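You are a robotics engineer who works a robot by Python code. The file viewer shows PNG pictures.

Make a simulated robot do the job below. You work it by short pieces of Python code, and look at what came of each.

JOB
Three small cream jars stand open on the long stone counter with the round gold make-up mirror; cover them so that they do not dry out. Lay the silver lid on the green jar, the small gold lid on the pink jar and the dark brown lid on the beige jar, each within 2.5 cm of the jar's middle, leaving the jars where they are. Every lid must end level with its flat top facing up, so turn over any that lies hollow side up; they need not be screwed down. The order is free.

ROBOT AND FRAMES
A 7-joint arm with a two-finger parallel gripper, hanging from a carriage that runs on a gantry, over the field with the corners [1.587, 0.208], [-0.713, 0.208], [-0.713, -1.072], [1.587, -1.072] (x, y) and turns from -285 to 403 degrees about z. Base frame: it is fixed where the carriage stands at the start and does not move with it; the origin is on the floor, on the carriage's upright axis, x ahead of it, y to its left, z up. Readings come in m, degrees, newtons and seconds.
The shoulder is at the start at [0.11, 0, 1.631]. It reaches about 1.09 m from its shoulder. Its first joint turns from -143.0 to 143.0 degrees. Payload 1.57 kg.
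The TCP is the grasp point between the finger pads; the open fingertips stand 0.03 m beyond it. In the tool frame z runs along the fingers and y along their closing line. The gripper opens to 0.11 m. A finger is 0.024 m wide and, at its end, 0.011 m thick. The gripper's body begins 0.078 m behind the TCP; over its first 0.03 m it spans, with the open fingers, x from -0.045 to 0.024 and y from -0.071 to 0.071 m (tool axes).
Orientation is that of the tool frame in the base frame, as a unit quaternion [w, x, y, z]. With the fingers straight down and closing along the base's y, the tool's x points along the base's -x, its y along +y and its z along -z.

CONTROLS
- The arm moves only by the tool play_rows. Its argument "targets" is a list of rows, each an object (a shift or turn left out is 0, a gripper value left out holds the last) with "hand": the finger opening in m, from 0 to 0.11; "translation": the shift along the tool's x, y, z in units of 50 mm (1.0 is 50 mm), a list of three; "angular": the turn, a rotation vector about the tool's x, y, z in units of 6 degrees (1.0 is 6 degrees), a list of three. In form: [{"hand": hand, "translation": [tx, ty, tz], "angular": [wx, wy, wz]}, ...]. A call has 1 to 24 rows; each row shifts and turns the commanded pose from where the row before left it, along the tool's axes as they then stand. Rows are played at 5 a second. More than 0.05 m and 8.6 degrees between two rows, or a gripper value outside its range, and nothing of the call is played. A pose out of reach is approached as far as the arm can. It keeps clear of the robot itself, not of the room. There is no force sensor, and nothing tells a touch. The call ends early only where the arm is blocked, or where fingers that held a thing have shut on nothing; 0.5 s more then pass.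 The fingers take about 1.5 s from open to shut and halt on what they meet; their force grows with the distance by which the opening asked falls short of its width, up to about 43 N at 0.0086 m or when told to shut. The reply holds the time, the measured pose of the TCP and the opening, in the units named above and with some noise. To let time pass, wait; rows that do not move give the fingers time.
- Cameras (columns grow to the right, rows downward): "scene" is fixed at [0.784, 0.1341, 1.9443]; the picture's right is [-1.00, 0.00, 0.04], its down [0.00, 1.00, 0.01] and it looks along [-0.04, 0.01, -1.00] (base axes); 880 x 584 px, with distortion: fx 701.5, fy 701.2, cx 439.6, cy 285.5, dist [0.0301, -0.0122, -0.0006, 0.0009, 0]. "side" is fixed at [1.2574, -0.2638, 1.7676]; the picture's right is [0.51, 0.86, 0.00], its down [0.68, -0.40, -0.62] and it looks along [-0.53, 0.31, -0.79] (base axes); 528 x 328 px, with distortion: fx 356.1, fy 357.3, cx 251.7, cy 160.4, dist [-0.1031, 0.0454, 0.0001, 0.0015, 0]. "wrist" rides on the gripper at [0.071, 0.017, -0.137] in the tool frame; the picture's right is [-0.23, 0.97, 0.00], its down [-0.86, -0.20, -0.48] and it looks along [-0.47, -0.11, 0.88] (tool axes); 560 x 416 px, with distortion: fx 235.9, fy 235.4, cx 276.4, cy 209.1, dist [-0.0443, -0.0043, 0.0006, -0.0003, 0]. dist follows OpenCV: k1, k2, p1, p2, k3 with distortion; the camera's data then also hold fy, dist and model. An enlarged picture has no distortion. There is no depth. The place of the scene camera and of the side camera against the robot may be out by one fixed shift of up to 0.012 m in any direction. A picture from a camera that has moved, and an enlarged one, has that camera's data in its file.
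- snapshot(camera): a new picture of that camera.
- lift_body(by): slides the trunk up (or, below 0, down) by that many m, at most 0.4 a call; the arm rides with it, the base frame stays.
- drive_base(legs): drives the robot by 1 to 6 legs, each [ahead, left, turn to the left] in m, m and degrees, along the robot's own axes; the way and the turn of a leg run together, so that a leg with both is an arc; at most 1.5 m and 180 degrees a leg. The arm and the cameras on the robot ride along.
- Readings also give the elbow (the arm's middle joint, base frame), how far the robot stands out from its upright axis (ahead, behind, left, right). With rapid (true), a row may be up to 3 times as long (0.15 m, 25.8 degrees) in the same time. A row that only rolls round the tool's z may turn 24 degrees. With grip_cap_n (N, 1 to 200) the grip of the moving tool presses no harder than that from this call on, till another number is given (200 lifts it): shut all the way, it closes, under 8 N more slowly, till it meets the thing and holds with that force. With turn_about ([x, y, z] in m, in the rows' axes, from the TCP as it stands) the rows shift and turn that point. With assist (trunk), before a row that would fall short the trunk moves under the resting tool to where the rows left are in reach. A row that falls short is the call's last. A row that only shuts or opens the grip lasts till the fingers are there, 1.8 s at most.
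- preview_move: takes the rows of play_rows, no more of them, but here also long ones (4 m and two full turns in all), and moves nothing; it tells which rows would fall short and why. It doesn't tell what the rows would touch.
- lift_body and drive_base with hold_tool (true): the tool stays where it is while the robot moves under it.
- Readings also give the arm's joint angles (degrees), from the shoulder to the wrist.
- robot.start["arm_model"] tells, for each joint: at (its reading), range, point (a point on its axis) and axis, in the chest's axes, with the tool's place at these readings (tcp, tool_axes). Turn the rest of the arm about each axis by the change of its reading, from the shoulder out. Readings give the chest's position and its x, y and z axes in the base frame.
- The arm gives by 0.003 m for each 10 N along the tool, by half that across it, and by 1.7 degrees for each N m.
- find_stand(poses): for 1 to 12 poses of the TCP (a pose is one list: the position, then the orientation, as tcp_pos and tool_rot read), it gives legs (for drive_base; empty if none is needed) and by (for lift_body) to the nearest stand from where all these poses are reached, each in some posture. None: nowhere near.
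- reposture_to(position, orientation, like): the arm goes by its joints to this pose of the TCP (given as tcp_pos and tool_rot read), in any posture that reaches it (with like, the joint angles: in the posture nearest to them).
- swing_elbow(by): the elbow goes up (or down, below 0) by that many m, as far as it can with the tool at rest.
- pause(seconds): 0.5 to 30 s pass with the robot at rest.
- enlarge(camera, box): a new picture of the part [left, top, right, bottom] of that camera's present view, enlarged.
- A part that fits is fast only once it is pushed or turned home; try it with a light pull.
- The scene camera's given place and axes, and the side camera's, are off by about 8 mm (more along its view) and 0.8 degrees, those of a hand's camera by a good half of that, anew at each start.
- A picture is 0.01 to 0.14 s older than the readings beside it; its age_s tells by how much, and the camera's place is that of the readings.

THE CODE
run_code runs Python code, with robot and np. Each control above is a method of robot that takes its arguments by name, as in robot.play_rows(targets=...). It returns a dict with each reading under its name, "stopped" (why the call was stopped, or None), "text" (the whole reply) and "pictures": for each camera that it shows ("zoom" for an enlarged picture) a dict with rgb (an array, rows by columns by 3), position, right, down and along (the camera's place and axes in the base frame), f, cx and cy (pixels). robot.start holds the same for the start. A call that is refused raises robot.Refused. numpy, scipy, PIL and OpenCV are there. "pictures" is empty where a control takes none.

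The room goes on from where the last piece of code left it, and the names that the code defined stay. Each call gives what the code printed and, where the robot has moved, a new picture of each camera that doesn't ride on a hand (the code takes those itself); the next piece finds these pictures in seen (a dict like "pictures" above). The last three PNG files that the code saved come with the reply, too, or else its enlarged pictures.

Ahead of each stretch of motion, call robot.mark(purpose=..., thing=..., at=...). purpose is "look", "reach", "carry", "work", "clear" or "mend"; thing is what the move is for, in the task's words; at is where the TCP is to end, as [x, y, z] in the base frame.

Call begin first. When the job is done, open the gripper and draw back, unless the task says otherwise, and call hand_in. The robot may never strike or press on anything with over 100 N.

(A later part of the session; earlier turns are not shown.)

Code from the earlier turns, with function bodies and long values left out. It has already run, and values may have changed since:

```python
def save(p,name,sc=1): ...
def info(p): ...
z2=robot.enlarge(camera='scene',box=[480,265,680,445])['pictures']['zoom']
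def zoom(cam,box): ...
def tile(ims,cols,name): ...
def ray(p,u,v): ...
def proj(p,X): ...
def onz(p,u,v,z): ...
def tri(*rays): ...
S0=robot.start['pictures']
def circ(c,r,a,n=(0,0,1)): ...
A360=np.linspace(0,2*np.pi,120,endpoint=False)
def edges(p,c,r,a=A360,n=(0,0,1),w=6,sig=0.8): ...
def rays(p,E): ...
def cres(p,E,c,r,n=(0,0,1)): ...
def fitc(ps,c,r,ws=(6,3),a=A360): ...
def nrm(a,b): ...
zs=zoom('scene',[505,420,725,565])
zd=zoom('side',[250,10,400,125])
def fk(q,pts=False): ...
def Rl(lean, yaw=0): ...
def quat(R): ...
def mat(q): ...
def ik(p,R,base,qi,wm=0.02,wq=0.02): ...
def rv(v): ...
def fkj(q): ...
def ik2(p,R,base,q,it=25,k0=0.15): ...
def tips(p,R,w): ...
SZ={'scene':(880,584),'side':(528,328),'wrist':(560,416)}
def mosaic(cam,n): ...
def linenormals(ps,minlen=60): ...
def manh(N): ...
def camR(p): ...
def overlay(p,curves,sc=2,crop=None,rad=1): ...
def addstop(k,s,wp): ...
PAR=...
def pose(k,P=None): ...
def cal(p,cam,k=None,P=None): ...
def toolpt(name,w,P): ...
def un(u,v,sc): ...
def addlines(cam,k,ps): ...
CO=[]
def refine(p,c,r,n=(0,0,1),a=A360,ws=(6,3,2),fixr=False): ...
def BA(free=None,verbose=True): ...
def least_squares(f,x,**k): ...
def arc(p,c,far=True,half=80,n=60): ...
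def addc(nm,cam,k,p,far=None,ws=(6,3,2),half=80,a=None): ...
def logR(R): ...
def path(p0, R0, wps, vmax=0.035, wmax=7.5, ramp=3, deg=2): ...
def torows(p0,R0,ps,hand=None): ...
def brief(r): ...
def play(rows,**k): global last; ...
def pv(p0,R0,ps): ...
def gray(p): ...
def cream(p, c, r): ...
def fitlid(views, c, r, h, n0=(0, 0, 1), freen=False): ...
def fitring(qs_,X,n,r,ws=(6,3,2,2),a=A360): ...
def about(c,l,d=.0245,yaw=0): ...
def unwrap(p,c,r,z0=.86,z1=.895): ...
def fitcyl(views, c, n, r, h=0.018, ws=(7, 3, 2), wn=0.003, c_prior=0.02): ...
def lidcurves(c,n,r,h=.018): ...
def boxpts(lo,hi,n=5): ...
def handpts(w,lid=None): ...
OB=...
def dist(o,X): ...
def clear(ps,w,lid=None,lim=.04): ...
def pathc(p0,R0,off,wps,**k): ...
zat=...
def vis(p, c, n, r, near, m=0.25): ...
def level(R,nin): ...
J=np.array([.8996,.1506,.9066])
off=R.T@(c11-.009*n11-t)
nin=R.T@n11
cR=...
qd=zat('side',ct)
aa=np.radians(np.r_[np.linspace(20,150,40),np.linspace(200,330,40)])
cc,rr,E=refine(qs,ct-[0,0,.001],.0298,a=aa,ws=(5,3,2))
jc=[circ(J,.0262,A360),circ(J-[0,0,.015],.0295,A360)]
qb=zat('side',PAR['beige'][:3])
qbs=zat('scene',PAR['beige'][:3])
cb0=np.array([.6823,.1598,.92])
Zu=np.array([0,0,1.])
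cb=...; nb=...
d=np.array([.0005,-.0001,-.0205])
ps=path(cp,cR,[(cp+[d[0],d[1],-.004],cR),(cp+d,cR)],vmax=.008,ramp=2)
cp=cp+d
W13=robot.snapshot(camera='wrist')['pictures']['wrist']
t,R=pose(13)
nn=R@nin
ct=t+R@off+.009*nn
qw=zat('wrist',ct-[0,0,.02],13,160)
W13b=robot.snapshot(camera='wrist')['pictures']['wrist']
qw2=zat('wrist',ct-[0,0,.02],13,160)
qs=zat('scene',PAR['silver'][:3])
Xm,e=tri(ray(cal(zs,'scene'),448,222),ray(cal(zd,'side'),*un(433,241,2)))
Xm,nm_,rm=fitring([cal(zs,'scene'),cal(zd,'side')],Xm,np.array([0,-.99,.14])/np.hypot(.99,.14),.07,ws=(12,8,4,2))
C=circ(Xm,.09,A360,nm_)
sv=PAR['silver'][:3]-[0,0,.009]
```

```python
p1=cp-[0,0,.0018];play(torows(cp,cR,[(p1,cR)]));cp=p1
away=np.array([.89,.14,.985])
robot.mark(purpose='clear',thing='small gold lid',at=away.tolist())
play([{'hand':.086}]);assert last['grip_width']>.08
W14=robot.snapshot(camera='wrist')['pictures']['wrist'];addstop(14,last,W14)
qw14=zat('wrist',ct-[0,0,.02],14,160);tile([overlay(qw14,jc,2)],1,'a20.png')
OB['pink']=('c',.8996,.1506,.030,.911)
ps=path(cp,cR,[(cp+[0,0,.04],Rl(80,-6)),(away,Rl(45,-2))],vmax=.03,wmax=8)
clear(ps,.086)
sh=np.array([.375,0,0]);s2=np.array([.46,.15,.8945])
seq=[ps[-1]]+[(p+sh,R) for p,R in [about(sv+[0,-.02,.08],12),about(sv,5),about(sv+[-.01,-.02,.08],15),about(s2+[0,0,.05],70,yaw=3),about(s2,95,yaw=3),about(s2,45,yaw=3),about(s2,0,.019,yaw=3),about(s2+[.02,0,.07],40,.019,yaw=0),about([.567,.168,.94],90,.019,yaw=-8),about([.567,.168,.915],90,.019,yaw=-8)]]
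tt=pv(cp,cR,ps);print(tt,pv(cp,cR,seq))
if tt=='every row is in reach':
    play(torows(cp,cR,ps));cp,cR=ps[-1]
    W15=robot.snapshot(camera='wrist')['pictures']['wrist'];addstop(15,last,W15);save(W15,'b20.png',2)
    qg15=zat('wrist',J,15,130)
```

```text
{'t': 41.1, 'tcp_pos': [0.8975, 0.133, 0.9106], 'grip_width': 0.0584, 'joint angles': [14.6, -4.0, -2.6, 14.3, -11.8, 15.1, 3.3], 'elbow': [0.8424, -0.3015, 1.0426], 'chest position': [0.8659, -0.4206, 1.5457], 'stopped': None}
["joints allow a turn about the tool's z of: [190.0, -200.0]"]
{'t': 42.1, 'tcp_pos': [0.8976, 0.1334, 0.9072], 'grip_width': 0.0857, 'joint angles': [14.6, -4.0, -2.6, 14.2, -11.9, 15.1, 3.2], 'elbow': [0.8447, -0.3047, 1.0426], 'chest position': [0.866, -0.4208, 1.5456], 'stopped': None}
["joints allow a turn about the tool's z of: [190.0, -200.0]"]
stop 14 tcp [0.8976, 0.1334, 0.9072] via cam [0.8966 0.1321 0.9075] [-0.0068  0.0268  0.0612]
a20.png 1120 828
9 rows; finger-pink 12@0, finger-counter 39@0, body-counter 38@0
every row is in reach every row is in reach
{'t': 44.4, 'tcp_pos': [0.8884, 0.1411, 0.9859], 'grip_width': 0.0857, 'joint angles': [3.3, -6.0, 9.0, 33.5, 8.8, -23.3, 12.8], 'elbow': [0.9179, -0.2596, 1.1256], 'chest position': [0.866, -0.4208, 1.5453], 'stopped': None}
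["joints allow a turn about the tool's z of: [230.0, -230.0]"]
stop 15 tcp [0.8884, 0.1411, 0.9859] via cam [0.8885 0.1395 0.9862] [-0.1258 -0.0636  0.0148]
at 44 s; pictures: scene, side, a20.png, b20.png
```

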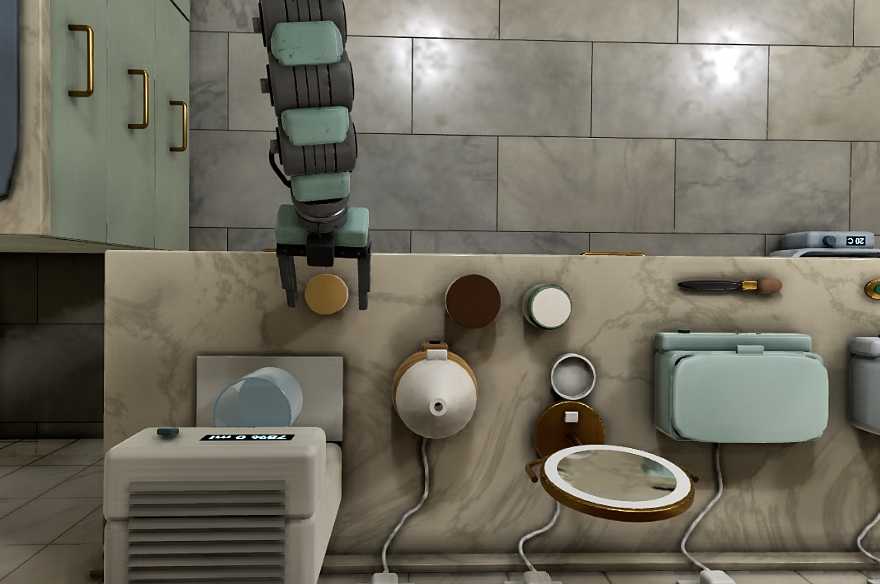

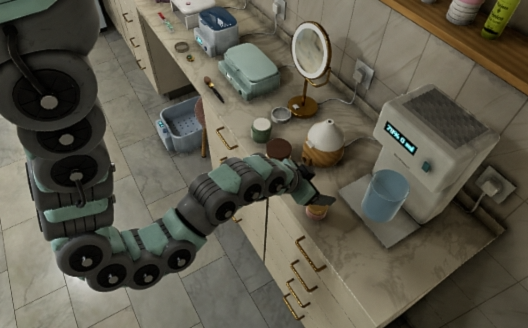

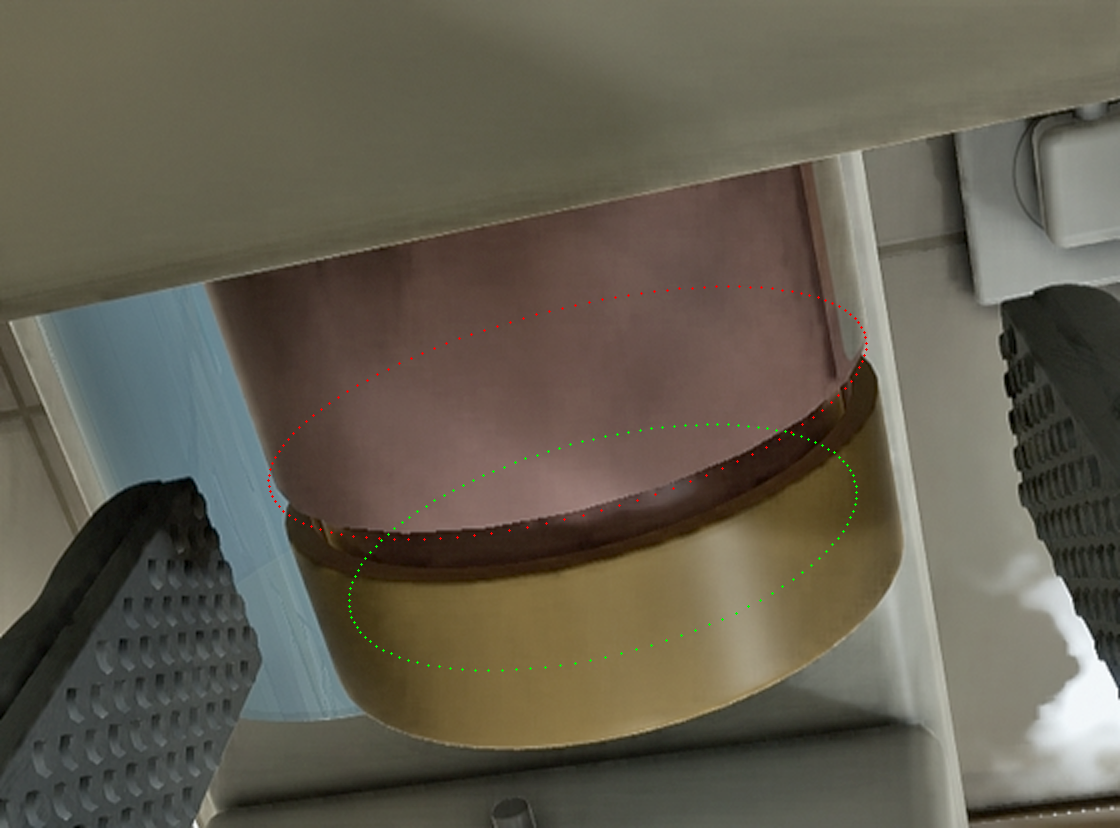

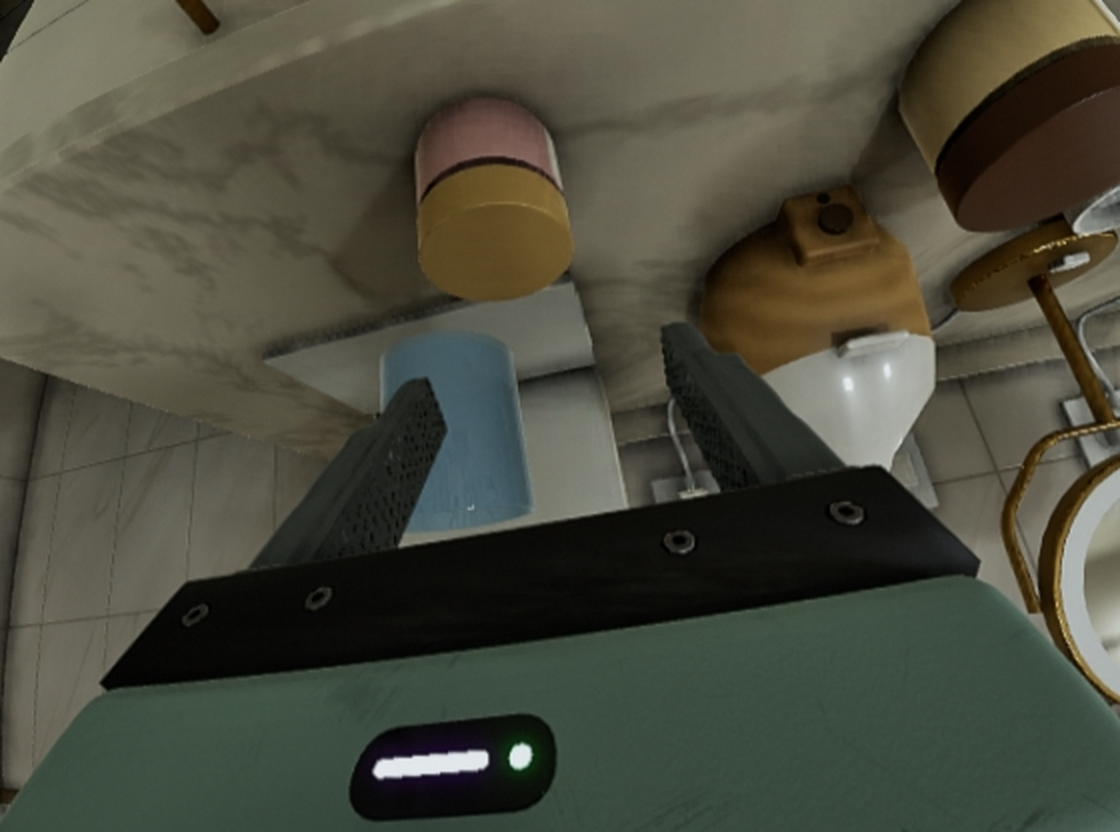

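```python
OB['pink']=('c',.8996,.1506,.030,.915);OB['beige']=('c',.682,.159,.04,.924)
zbr15=zat('wrist',[.682,.159,.91],15,200)
robot.mark(purpose='reach',thing='silver lid',at=about(sv,5)[0].tolist())
last=robot.drive_base(legs=[[.010,.368,0]]);print(last['text'])
W16=robot.snapshot(camera='wrist')['pictures']['wrist'];addstop(16,last,W16);save(W16,'a21.png',2)
```

```text
t: 46.9
tcp_pos: [0.5186, 0.1418, 0.9861]
tool_rot: [0.274, -0.645, 0.662, 0.266]
grip_width: 0.0857
joint angles: [3.3, -6.0, 9.0, 33.5, 8.8, -23.3, 12.8]
elbow: [0.5466, -0.2551, 1.1233]
trunk travel left (down, up): [-0.483, 0.112]
robot x, y, heading: [0.5001, -0.4199, 91.2]
stands out: [0.593, 0.14, 0.124, 0.12]
chest position: [0.4996, -0.4191, 1.5456]
chest axes: [[-0.0236, 0.9997, 0.0], [-0.9997, -0.0236, 0.0], [0.0, 0.0, 1.0]]
stop 16 tcp [0.5186, 0.1418, 0.9861] via cam [0.5192 0.1439 0.9863] [ 0.1281 -0.1151  0.0106]
at 47 s; pictures: scene, side, a21.png
```

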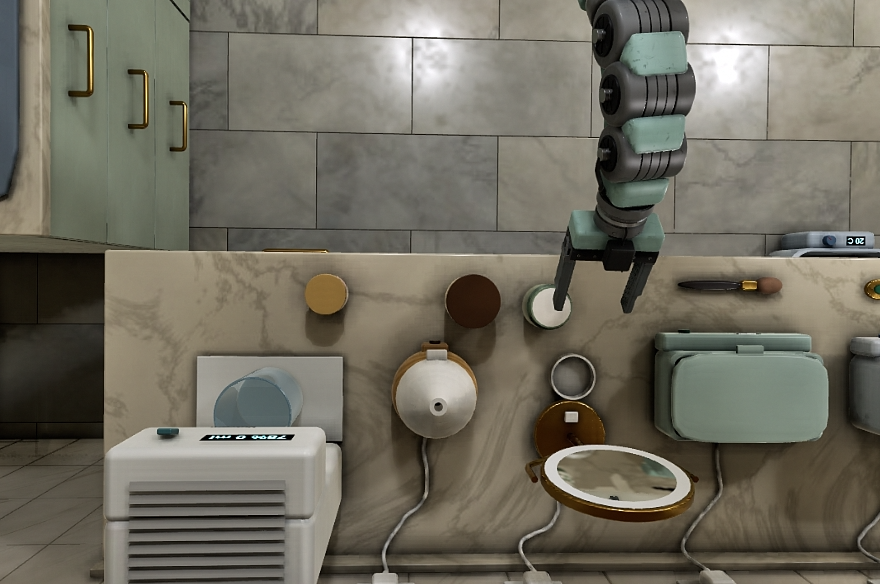

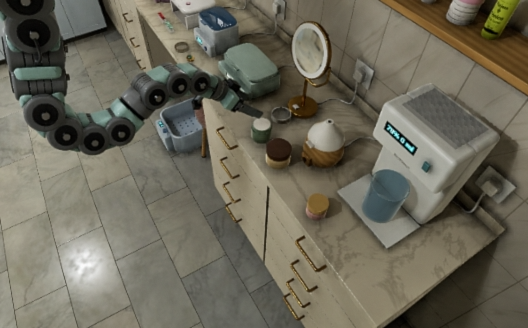

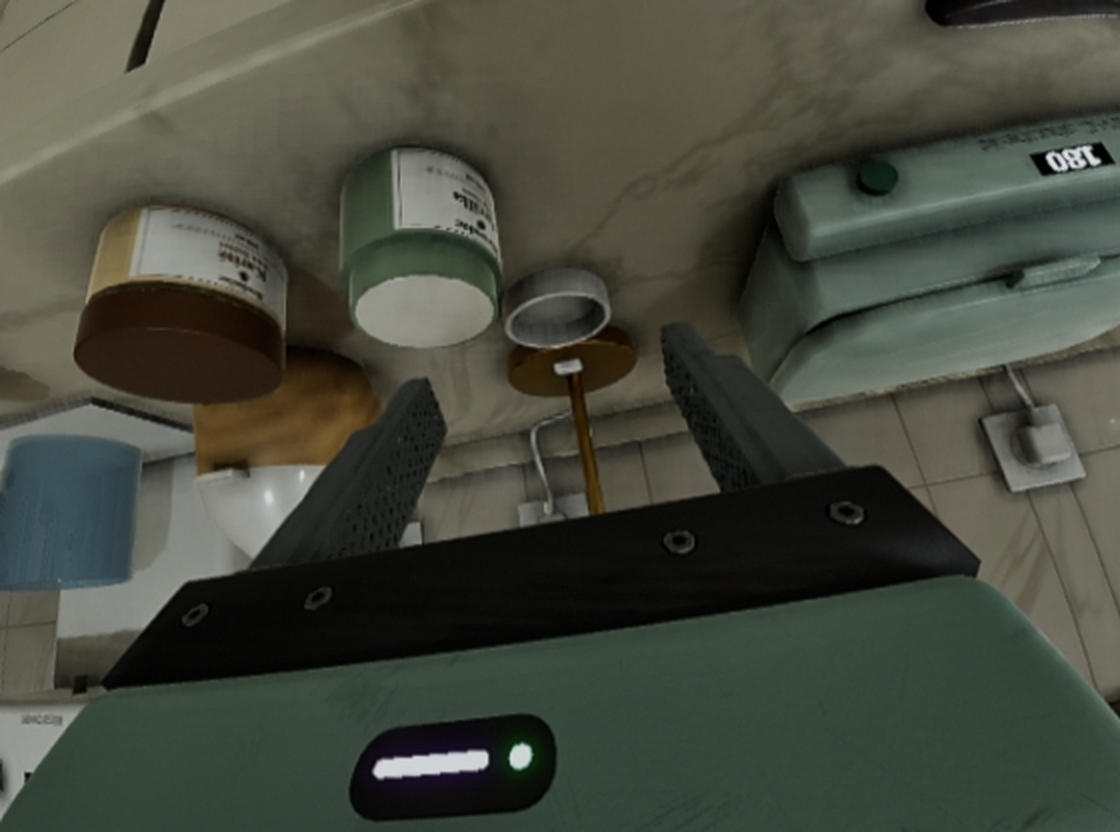

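```python
def raw(cam,X,k=None,w=None):
    W,H=SZ[cam];w=w or W/6;h=w*H/W;u,v=proj(cal(S0[cam],cam,k),X)[0]
    l=int(np.clip(u-w/2,0,W-w));tp=int(np.clip(v-h/2,0,H-h));return zoom(cam,[l,tp,int(l+w),int(tp+h)])
zsv=raw('wrist',sv,16);zgr=raw('wrist',PAR['green'][:3]-[0,0,.02],16,160)
addc('silver','wrist',16,zsv,None,(4,2,2));CO.append(('wrist',16,zgr,'green',cream(cal(zgr,'wrist',16),PAR['green'][:3],.0286)))
t,R=pose(16);zh=raw('scene',t-.05*R[:,2]);scr=np.array([t+R@toolpt(('s',-1,i),.08,PAR) for i in (-2,-1,1,2)])
tile([overlay(cal(zh,'scene'),[scr],2,rad=2)],1,'b22.png')
BA(free=['scene','side','wrist','g','s0','s1','s2','s4','s16','pink','beige','green','silver','brown','brownB'])
Zd=np.array([0,0,-1.])
tile([overlay(cal(zsv,'wrist',16),lidcurves(PAR['silver'][:3]-[0,0,.018],Zd,.0347),2)],1,'a22.png')
g=PAR['green'][:3];tile([overlay(cal(zgr,'wrist',16),[circ(g,.0308,A360),circ(g-[0,0,.015],.0342,A360),circ([*g[:2],.86],.034,A360)],2)],1,'c22.png')
```

```text
silver wrist 16 [0.4 2.  0. ] 0.0319 115
[0.5682 0.1701 0.0289] 120
b22.png 1760 1160
scene [ 0.0021  0.0034  0.0088 -0.0032 -0.0073  0.0039] sd [0.8 0.7 0.2 0.8 0.8 0.9]
side [-0.0042  0.0008 -0.      0.001  -0.0077  0.0012] sd [0.6 0.5 0.3 0.7 0.6 0.8]
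wrist [ 0.0078  0.0165 -0.0026 -0.004   0.0027  0.0046] sd [0.6 0.6 0.6 0.1 0.1 0.3]
g [ 0.0232  0.0253  0.046  -0.0869  0.0007] sd [0.2 0.1 0.1 0.3 0.2]
s0 [ 0.0001 -0.0006  0.0007 -0.0004  0.0002  0.0004] sd [0.8 0.7 0.7 0.5 0.4 0.5]
s1 [ 0.0005  0.0006 -0.0005 -0.      0.      0.    ] sd [0.7 0.8 0.7 0.5 0.5 0.5]
s2 [-0.0002  0.0003  0.0004  0.0001  0.0008  0.0002] sd [0.7 0.8 0.8 0.4 0.4 0.4]
s4 [ 0.0007  0.0009  0.0001  0.0004 -0.0006  0.0001] sd [0.9 0.8 0.7 0.3 0.4 0.3]
s16 [ 0.0001  0.0004 -0.0003 -0.0001 -0.0002 -0.0007] sd [1.  1.1 1.1 0.4 0.4 0.4]
pink [0.8075 0.1572 0.9066 0.0249] sd [0.3 0.4 0.4 0.1]
beige [0.6822 0.159  0.9169 0.0328] sd [0.3 0.4 0.5 0.1]
green [0.5672 0.1679 0.9212 0.0286] sd [0.4 0.4 0.4 0. ]
silver [0.5232 0.277  0.8781 0.0317] sd [0.4 0.5 0.5 0.1]
brown [1.1378 0.1677 0.8775 0.0398] sd [0.5 0.4 0.5 0.1]
brownB [1.1378 0.1678 0.8602 0.0399] sd [0.5 0.4 0.6 0.1]
tool [0.1 0.2 0.2 0.2 0.7 0.6 1.5 0.6 0.8 0.2 0.3 0.2 0.5 0.3 0.3 0.6 0.6 0.4 0.7 0.4 1.2 0.6 0.6 1.1]
circ mm [('scene', None, 'silver', 0.08), ('side', None, 'silver', 0.12), ('scene', None, 'brown', 0.05), ('scene', None, 'brownB', 0.1), ('side', None, 'brown', 0.14), ('side', None, 'brownB', 0.07), ('wrist', 2, 'brown', 0.09), ('wrist', 2, 'brownB', 0.1), ('scene', None, 'pink', 0.2), ('side', None, 'pink', 0.27), ('wrist', 4, 'pink', 0.31), ('scene', None, 'beige', 0.15), ('side', None, 'beige', 0.2), ('scene', None, 'green', 0.16), ('side', None, 'green', 0.19), ('wrist', 4, 'green', 0.19), ('wrist', 16, 'silver', 0.06), ('wrist', 16, 'green', 0.15)]
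a22.png 1120 828
c22.png 1120 828
at 47 s; pictures: b22.png, a22.png, c22.png
```

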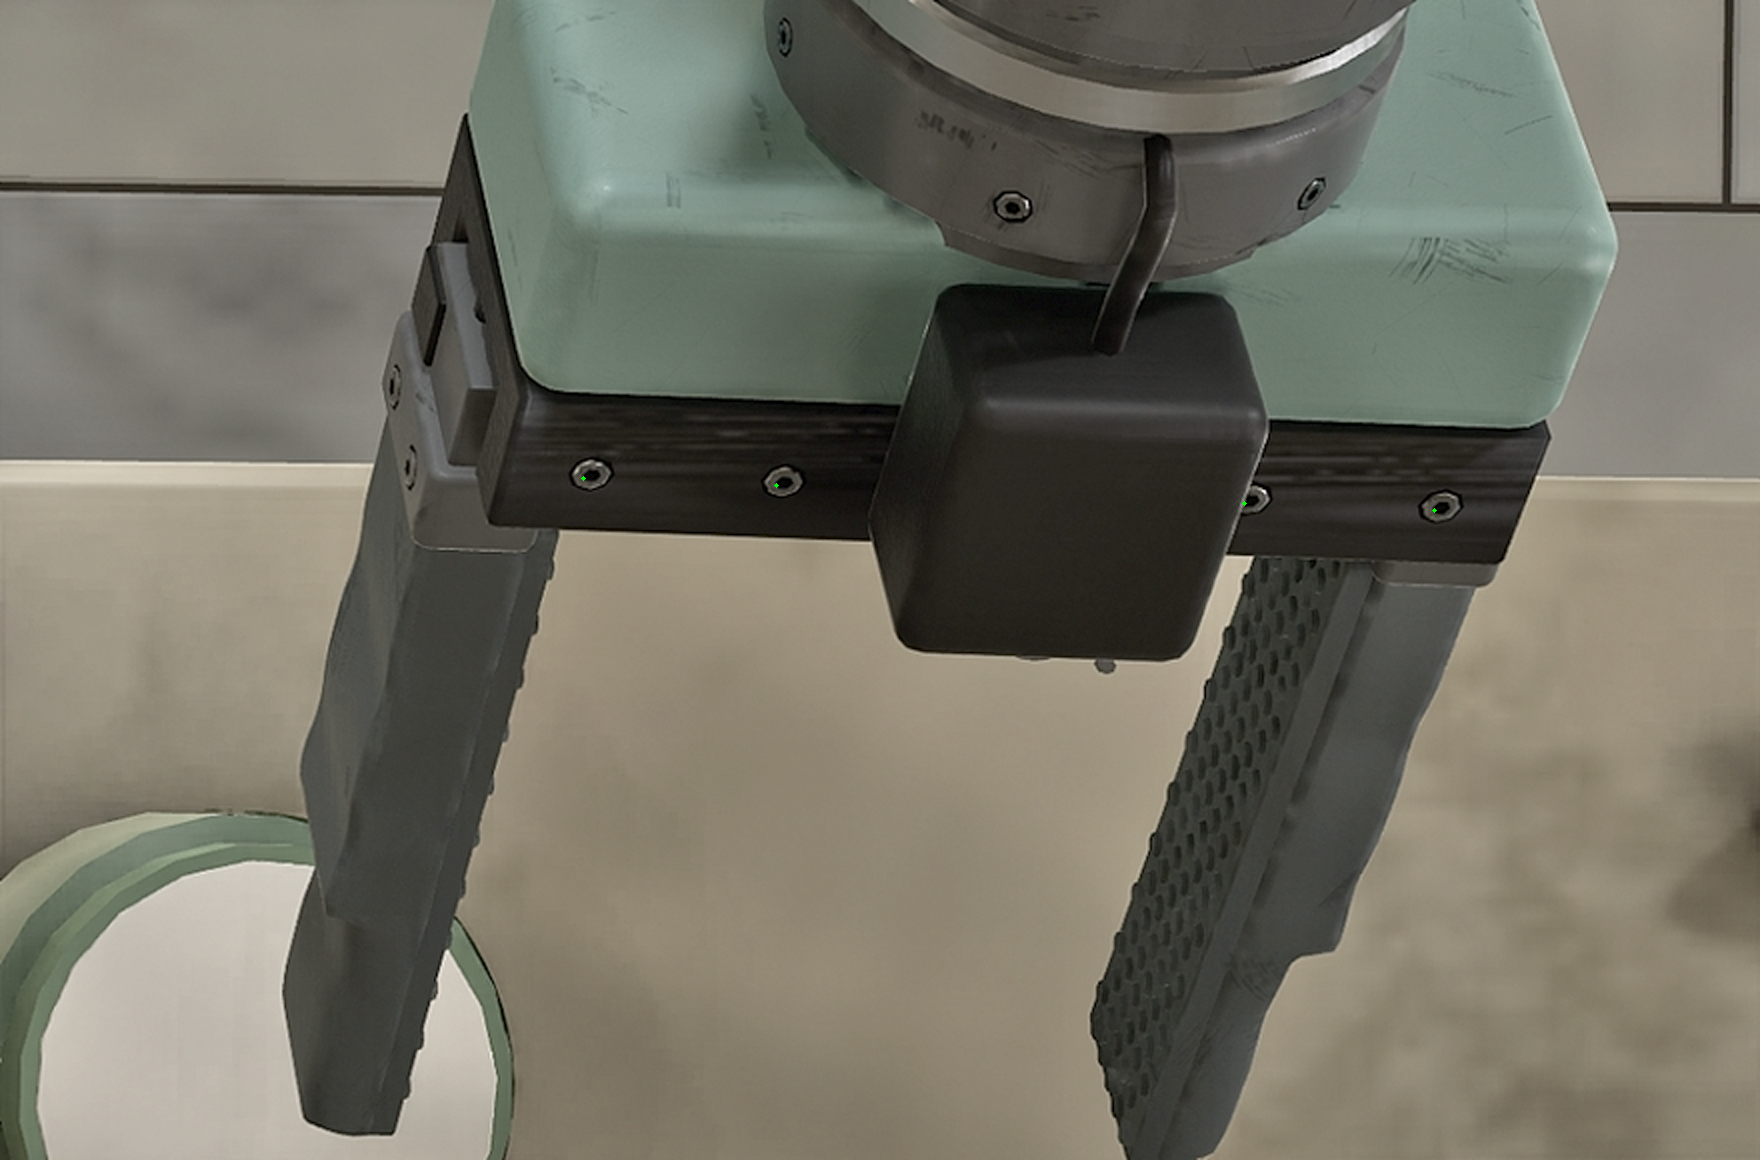

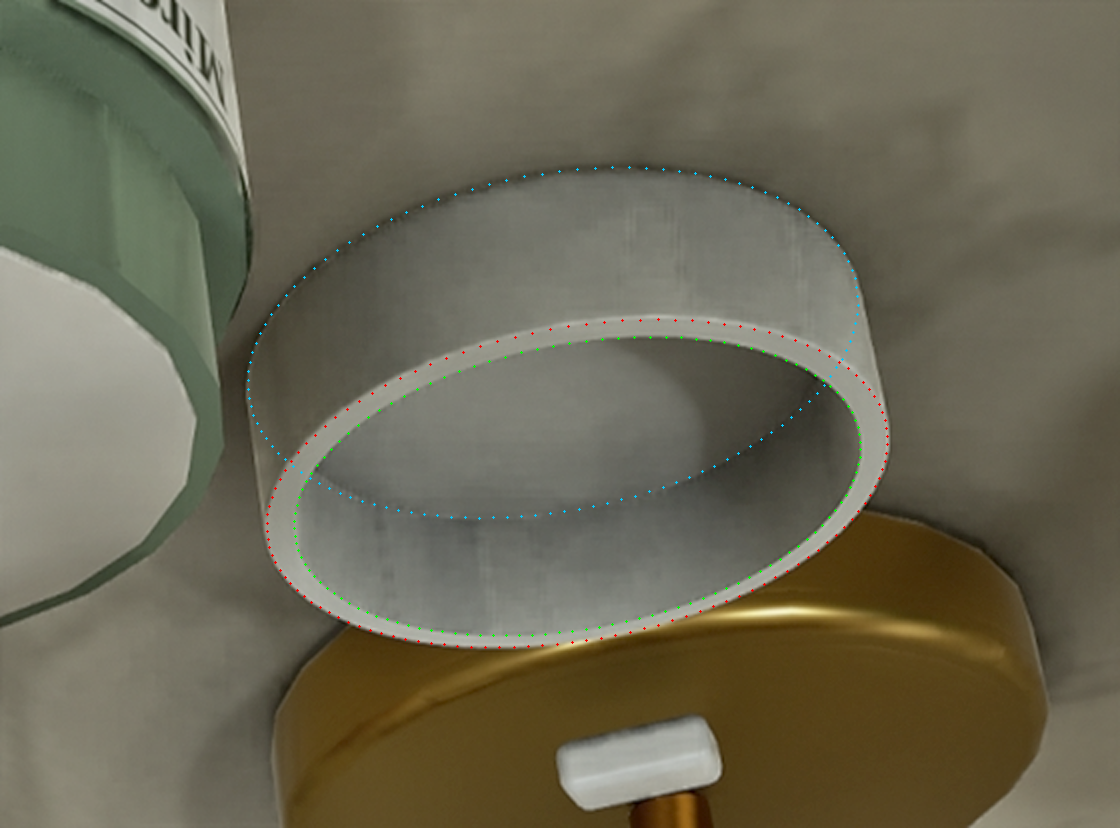

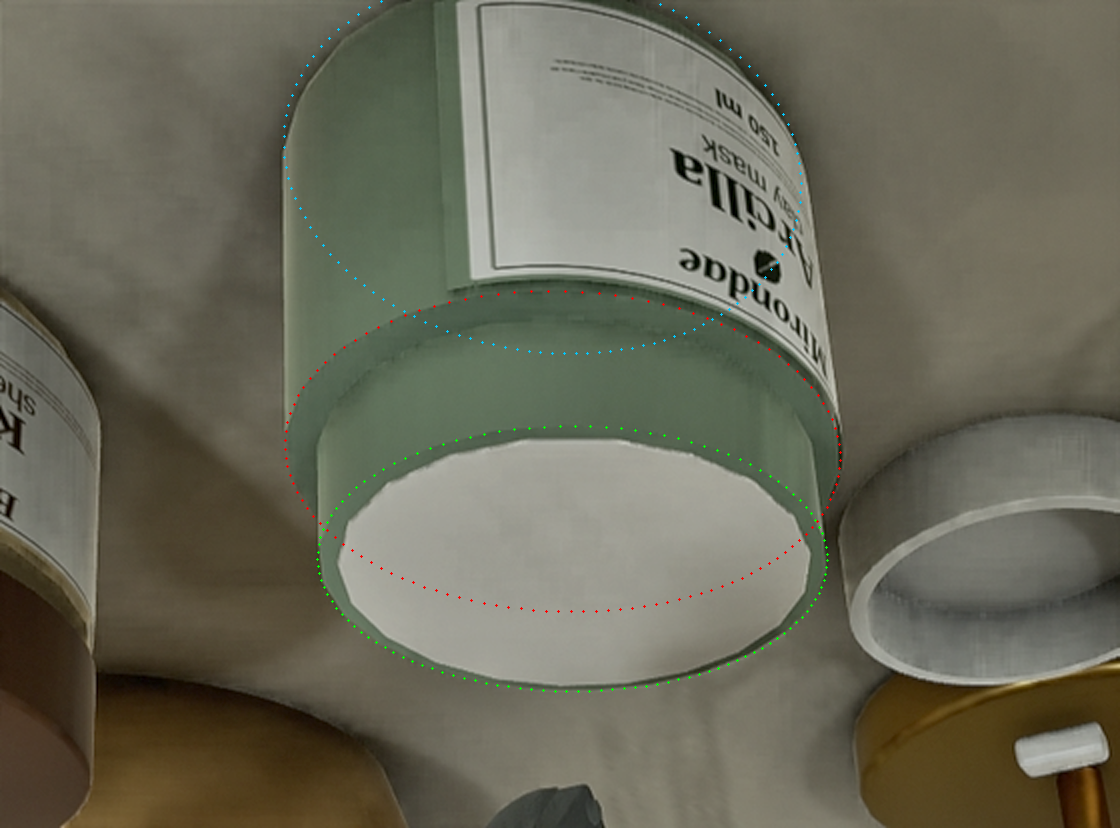

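```python
OB['mirror']=('b',[.43,.342,1.0],[.63,.40,1.21]);OB['box']=('b',[.17,.203,.8],[.412,.37,.955])
cp,cR=pose(16);cp=cp+[-.0005,-.0003,-.0003]
sv=PAR['silver'][:3]-[0,0,.009];pg,Rg=about(sv,6,.0252,-2);print(pg,tips(pg,Rg,.086)[:,2].min())
ps=path(cp,cR,[([.52,.21,.99],Rl(28,-2)),(pg-Rg[:,2]*.065,Rl(9,-2)),(pg,Rg)],vmax=.026,wmax=6)
clear(ps,.087);tt=pv(cp,cR,ps);print(tt)
if tt=='every row is in reach':
    robot.mark(purpose='reach',thing='silver lid',at=pg.tolist())
    play(torows(cp,cR,ps));cp,cR=ps[-1]
    W17=robot.snapshot(camera='wrist')['pictures']['wrist'];addstop(17,last,W17);save(W17,'b23.png',2)
    qw=zat('wrist',sv,17,180);tile([overlay(qw,lidcurves(sv+.009*Zd,Zd,.0347),2)],1,'a23.png')
```

```text
[0.5231 0.2743 0.8942] 0.8630634460306801
11 rows; finger-green 32@3, finger-mbase 31@10, body-mirror 32@10, wrist-mirror 27@10, finger-counter 3@10
every row is in reach
{'t': 49.5, 'tcp_pos': [0.5229, 0.2752, 0.8938], 'grip_width': 0.0857, 'joint angles': [-6.7, 12.6, 7.7, 13.9, 12.1, -29.5, 1.3], 'elbow': [0.5218, 0.0303, 1.1967], 'chest position': [0.4984, -0.4188, 1.5441], 'stopped': None}
["joints allow a turn about the tool's z of: [170.0, -170.0]"]
stop 17 tcp [0.5229, 0.2752, 0.8938] via cam [0.5233 0.2734 0.8946] [0.0381 0.0074 0.0285]
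a23.png 1120 828
at 50 s; pictures: scene, side, b23.png, a23.png
```

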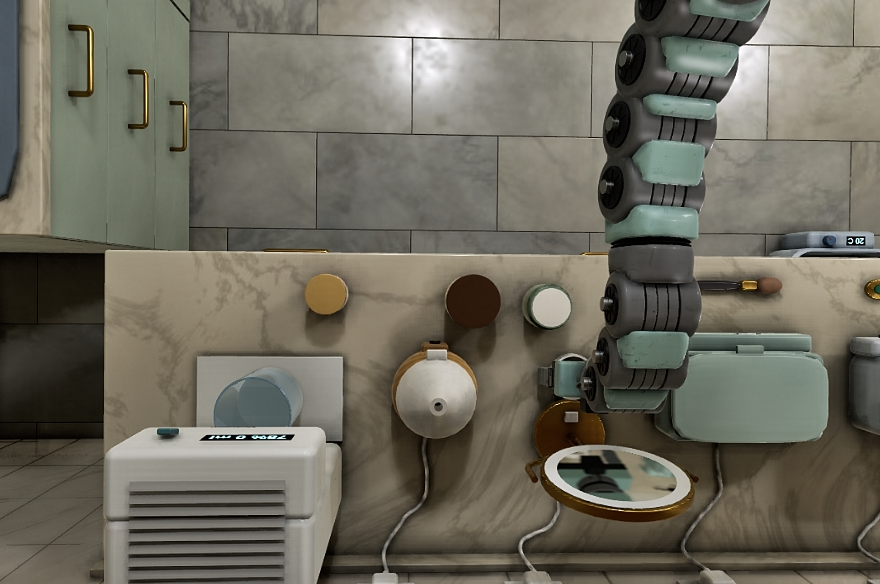

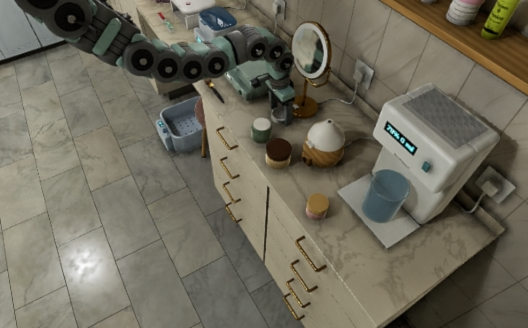

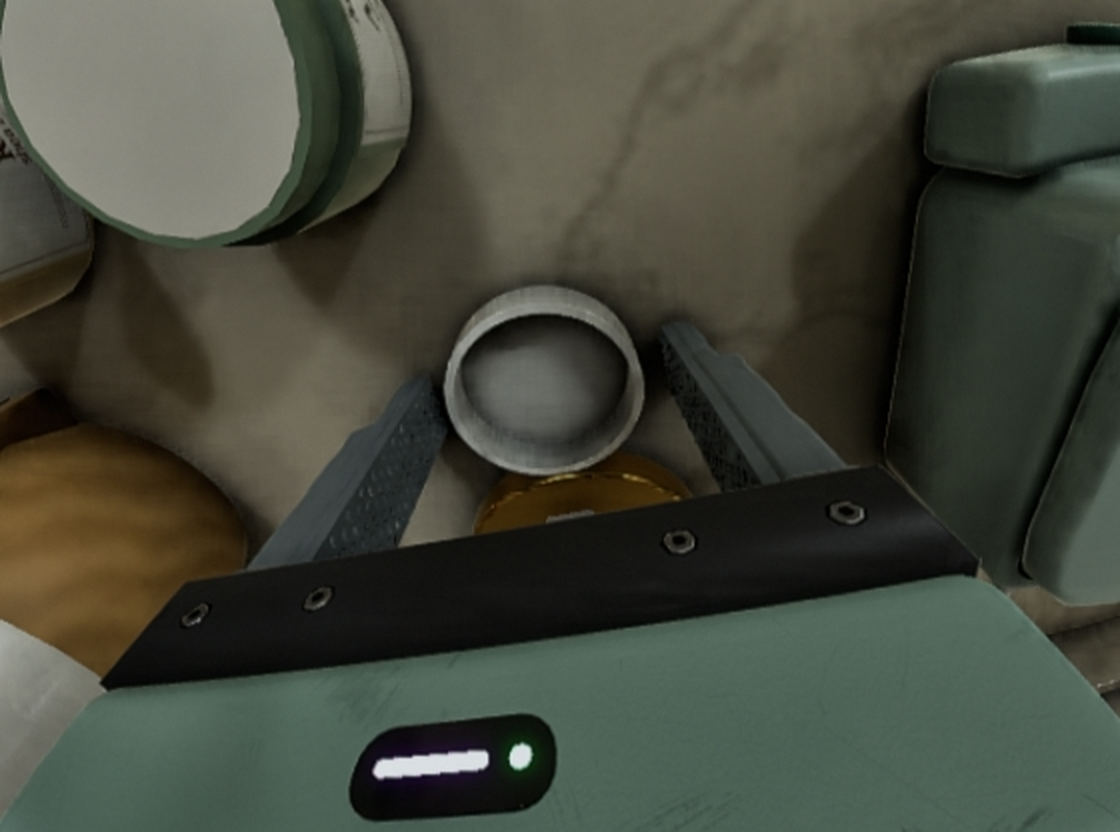

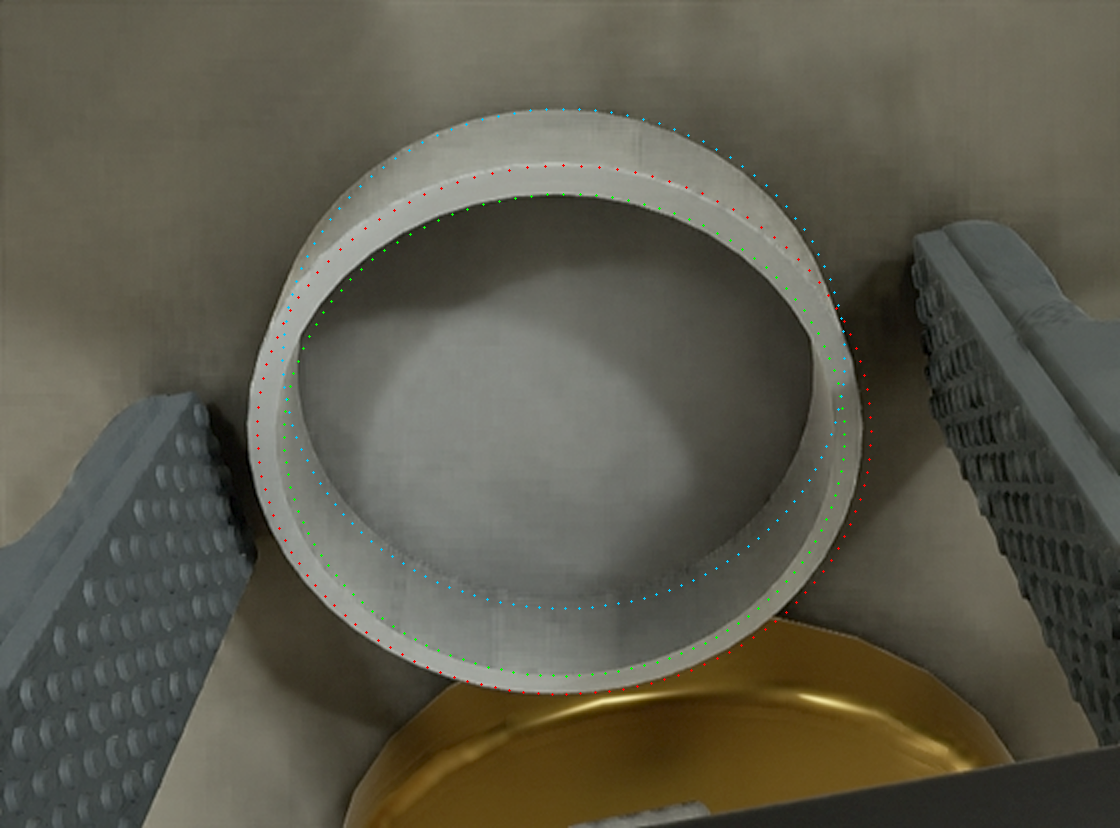

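```python
play([{'hand':0.}],grip_cap_n=15)
W18=robot.snapshot(camera='wrist')['pictures']['wrist'];addstop(18,last,W18);RS=.0347
t,R=pose(18);qw=zat('wrist',sv,18,160);ci=t+R@[0,0,.0252]+.009*Zd
c18,n18=fitcyl([(qw,.018,RS-.003,A360),(qw,.018,RS,A360),(qw,.0005,RS-.0002,vis(qw,ci,Zd,RS,True,.6))],ci,Zd,RS,ws=(5,3,2))
tile([overlay(qw,lidcurves(c18,n18,RS),2)],1,'a24.png')
off=R.T@(c18-.009*n18-t);nin=R.T@n18;lean=90+np.degrees(np.arctan2(nin[0],nin[2]));print('in hand',off,nin,lean)
YW=5;site=np.array([.447,.15,.86+RS]);c0=cp+cR@off
ps=pathc(cp,cR,off,[(c0+[0,-.014,.07],Rl(14,-2)),([.49,.205,.985],Rl(44,0)),([.449,.145,.975],Rl(80,YW)),(site+[0,0,.035],Rl(lean,YW)),(site,Rl(lean,YW))],vmax=.026,wmax=7.5,ramp=4)
clear(ps,.07,(off,nin,RS))
seq=ps[::-1][::2][::-1]+[about(site,45,yaw=YW),about(site,0,.019,YW),about(site+[.02,0,.07],35,.019,YW),about([.567,.168,.95],90,.019,-8),about([.567,.168,.92],90,.019,-8)]
print(pv(cp,cR,ps),pv(cp,cR,seq));clear([about(site,l,yaw=YW) for l in range(96,-1,-8)],.092)
```

```text
{'t': 51.5, 'tcp_pos': [0.5227, 0.2755, 0.894], 'grip_width': 0.0679, 'joint angles': [-6.7, 12.6, 7.7, 13.9, 12.0, -29.5, 1.3], 'elbow': [0.5209, 0.0286, 1.1983], 'chest position': [0.4984, -0.4187, 1.5441], 'stopped': None}
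["joints allow a turn about the tool's z of: [170.0, -170.0]"]
stop 18 tcp [0.5227, 0.2755, 0.894] via cam [0.5231 0.2738 0.8948] [0.0912 0.01   0.0382]
lid top [0.5226 0.2765 0.8605] n [-0.0106 -0.0066 -0.9999] res mm 0.08
a24.png 1120 828
in hand [0.0008 0.0002 0.025 ] [0.1129 0.0084 0.9936] 96.48460590657368
19 rows; finger-green 39@18, lid-green 32@5, finger-mbase 28@0, lid-mbase 0@0, finger-box 31@9, lid-box 38@10, body-mirror 33@0, wrist-mirror 29@0, finger-counter 6@0, body-counter 32@18, lid-counter -0@18, finger-brush 32@18
every row is in reach every row is in reach
13 rows; finger-green 24@12, finger-counter 16@0, body-counter 31@0, finger-brush 21@0
at 52 s; pictures: scene, side, a24.png
```

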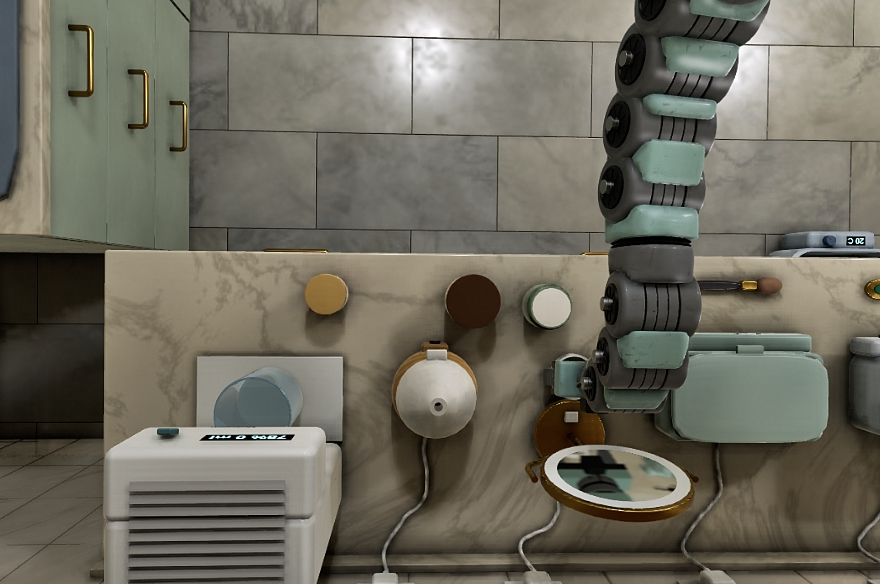

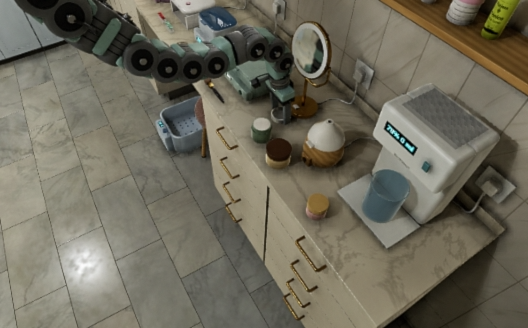

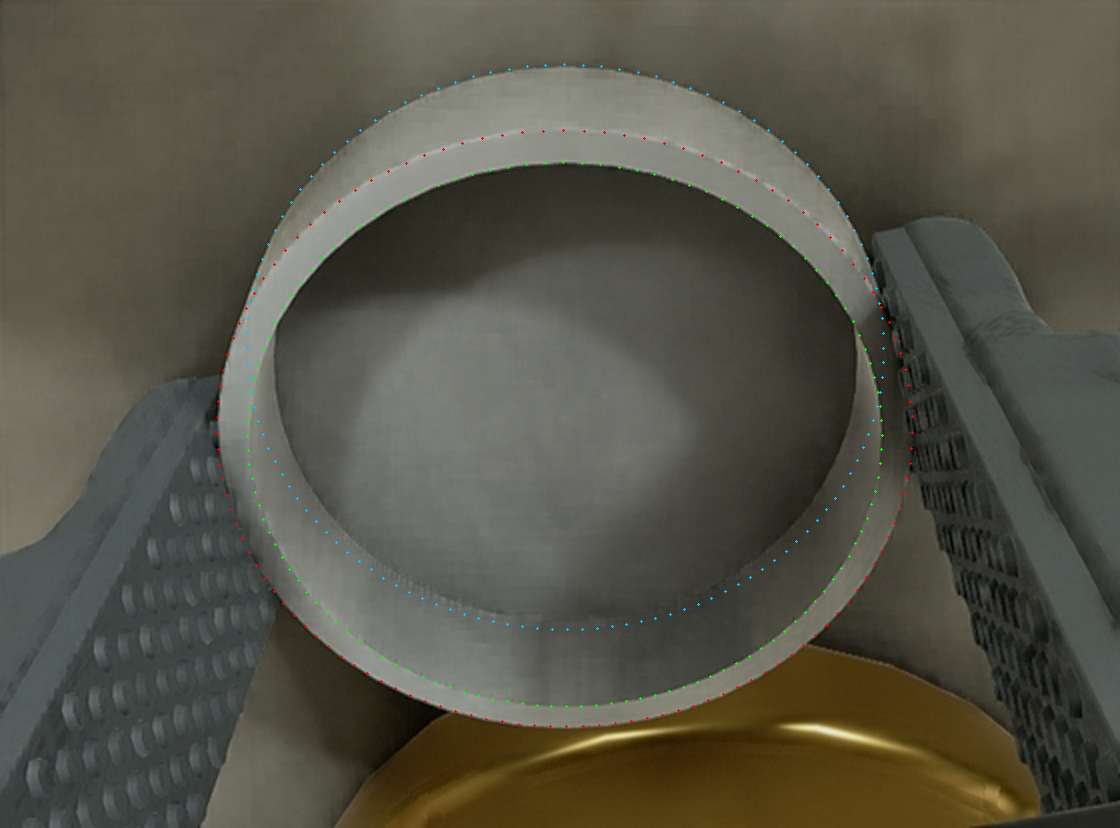

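```python
lean=96.3;site=np.array([.447,.15,.8942])
ps=pathc(cp,cR,off,[(c0+[0,-.014,.07],Rl(14,-2)),([.49,.205,.985],Rl(44,0)),([.449,.145,.975],Rl(80,YW)),(site+[0,0,.035],Rl(lean,YW)),(site,Rl(lean,YW))],vmax=.026,wmax=7.5,ramp=4)
robot.mark(purpose='work',thing='silver lid',at=ps[-1][0].tolist())
play(torows(cp,cR,ps));cp,cR=ps[-1];print(cp)
W19=robot.snapshot(camera='wrist')['pictures']['wrist'];addstop(19,last,W19)
t,R=pose(19);cm=t+R@off;nn=R@nin;print(cm,nn)
qw=zat('wrist',cm,19,220);qs=zat('scene',cm);qd=zat('side',cm)
for nm,q,s in (('a',qw,2),('b',qs,1),('c',qd,2)): tile([overlay(q,lidcurves(cm+.009*nn,nn,RS),s)],1,nm+'25.png')
```

```text
{'t': 55.7, 'tcp_pos': [0.4477, 0.126, 0.8934], 'grip_width': 0.0679, 'joint angles': [9.2, -1.4, -2.5, 8.6, -14.8, 22.0, 2.6], 'elbow': [0.4761, -0.2842, 1.0308], 'chest position': [0.4984, -0.4187, 1.5441], 'stopped': None}
["joints allow a turn about the tool's z of: [180.0, -180.0]"]
[0.4494 0.1252 0.8922]
stop 19 tcp [0.4477, 0.126, 0.8934] via cam [0.4499 0.1248 0.895 ] [-0.0416  0.0454 -0.0209]
[0.4465 0.1502 0.8962] [-0.0932  0.9956 -0.0006]
a25.png 1120 828
b25.png 880 580
c25.png 1056 656
at 56 s; pictures: scene, side, a25.png, b25.png, c25.png
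```

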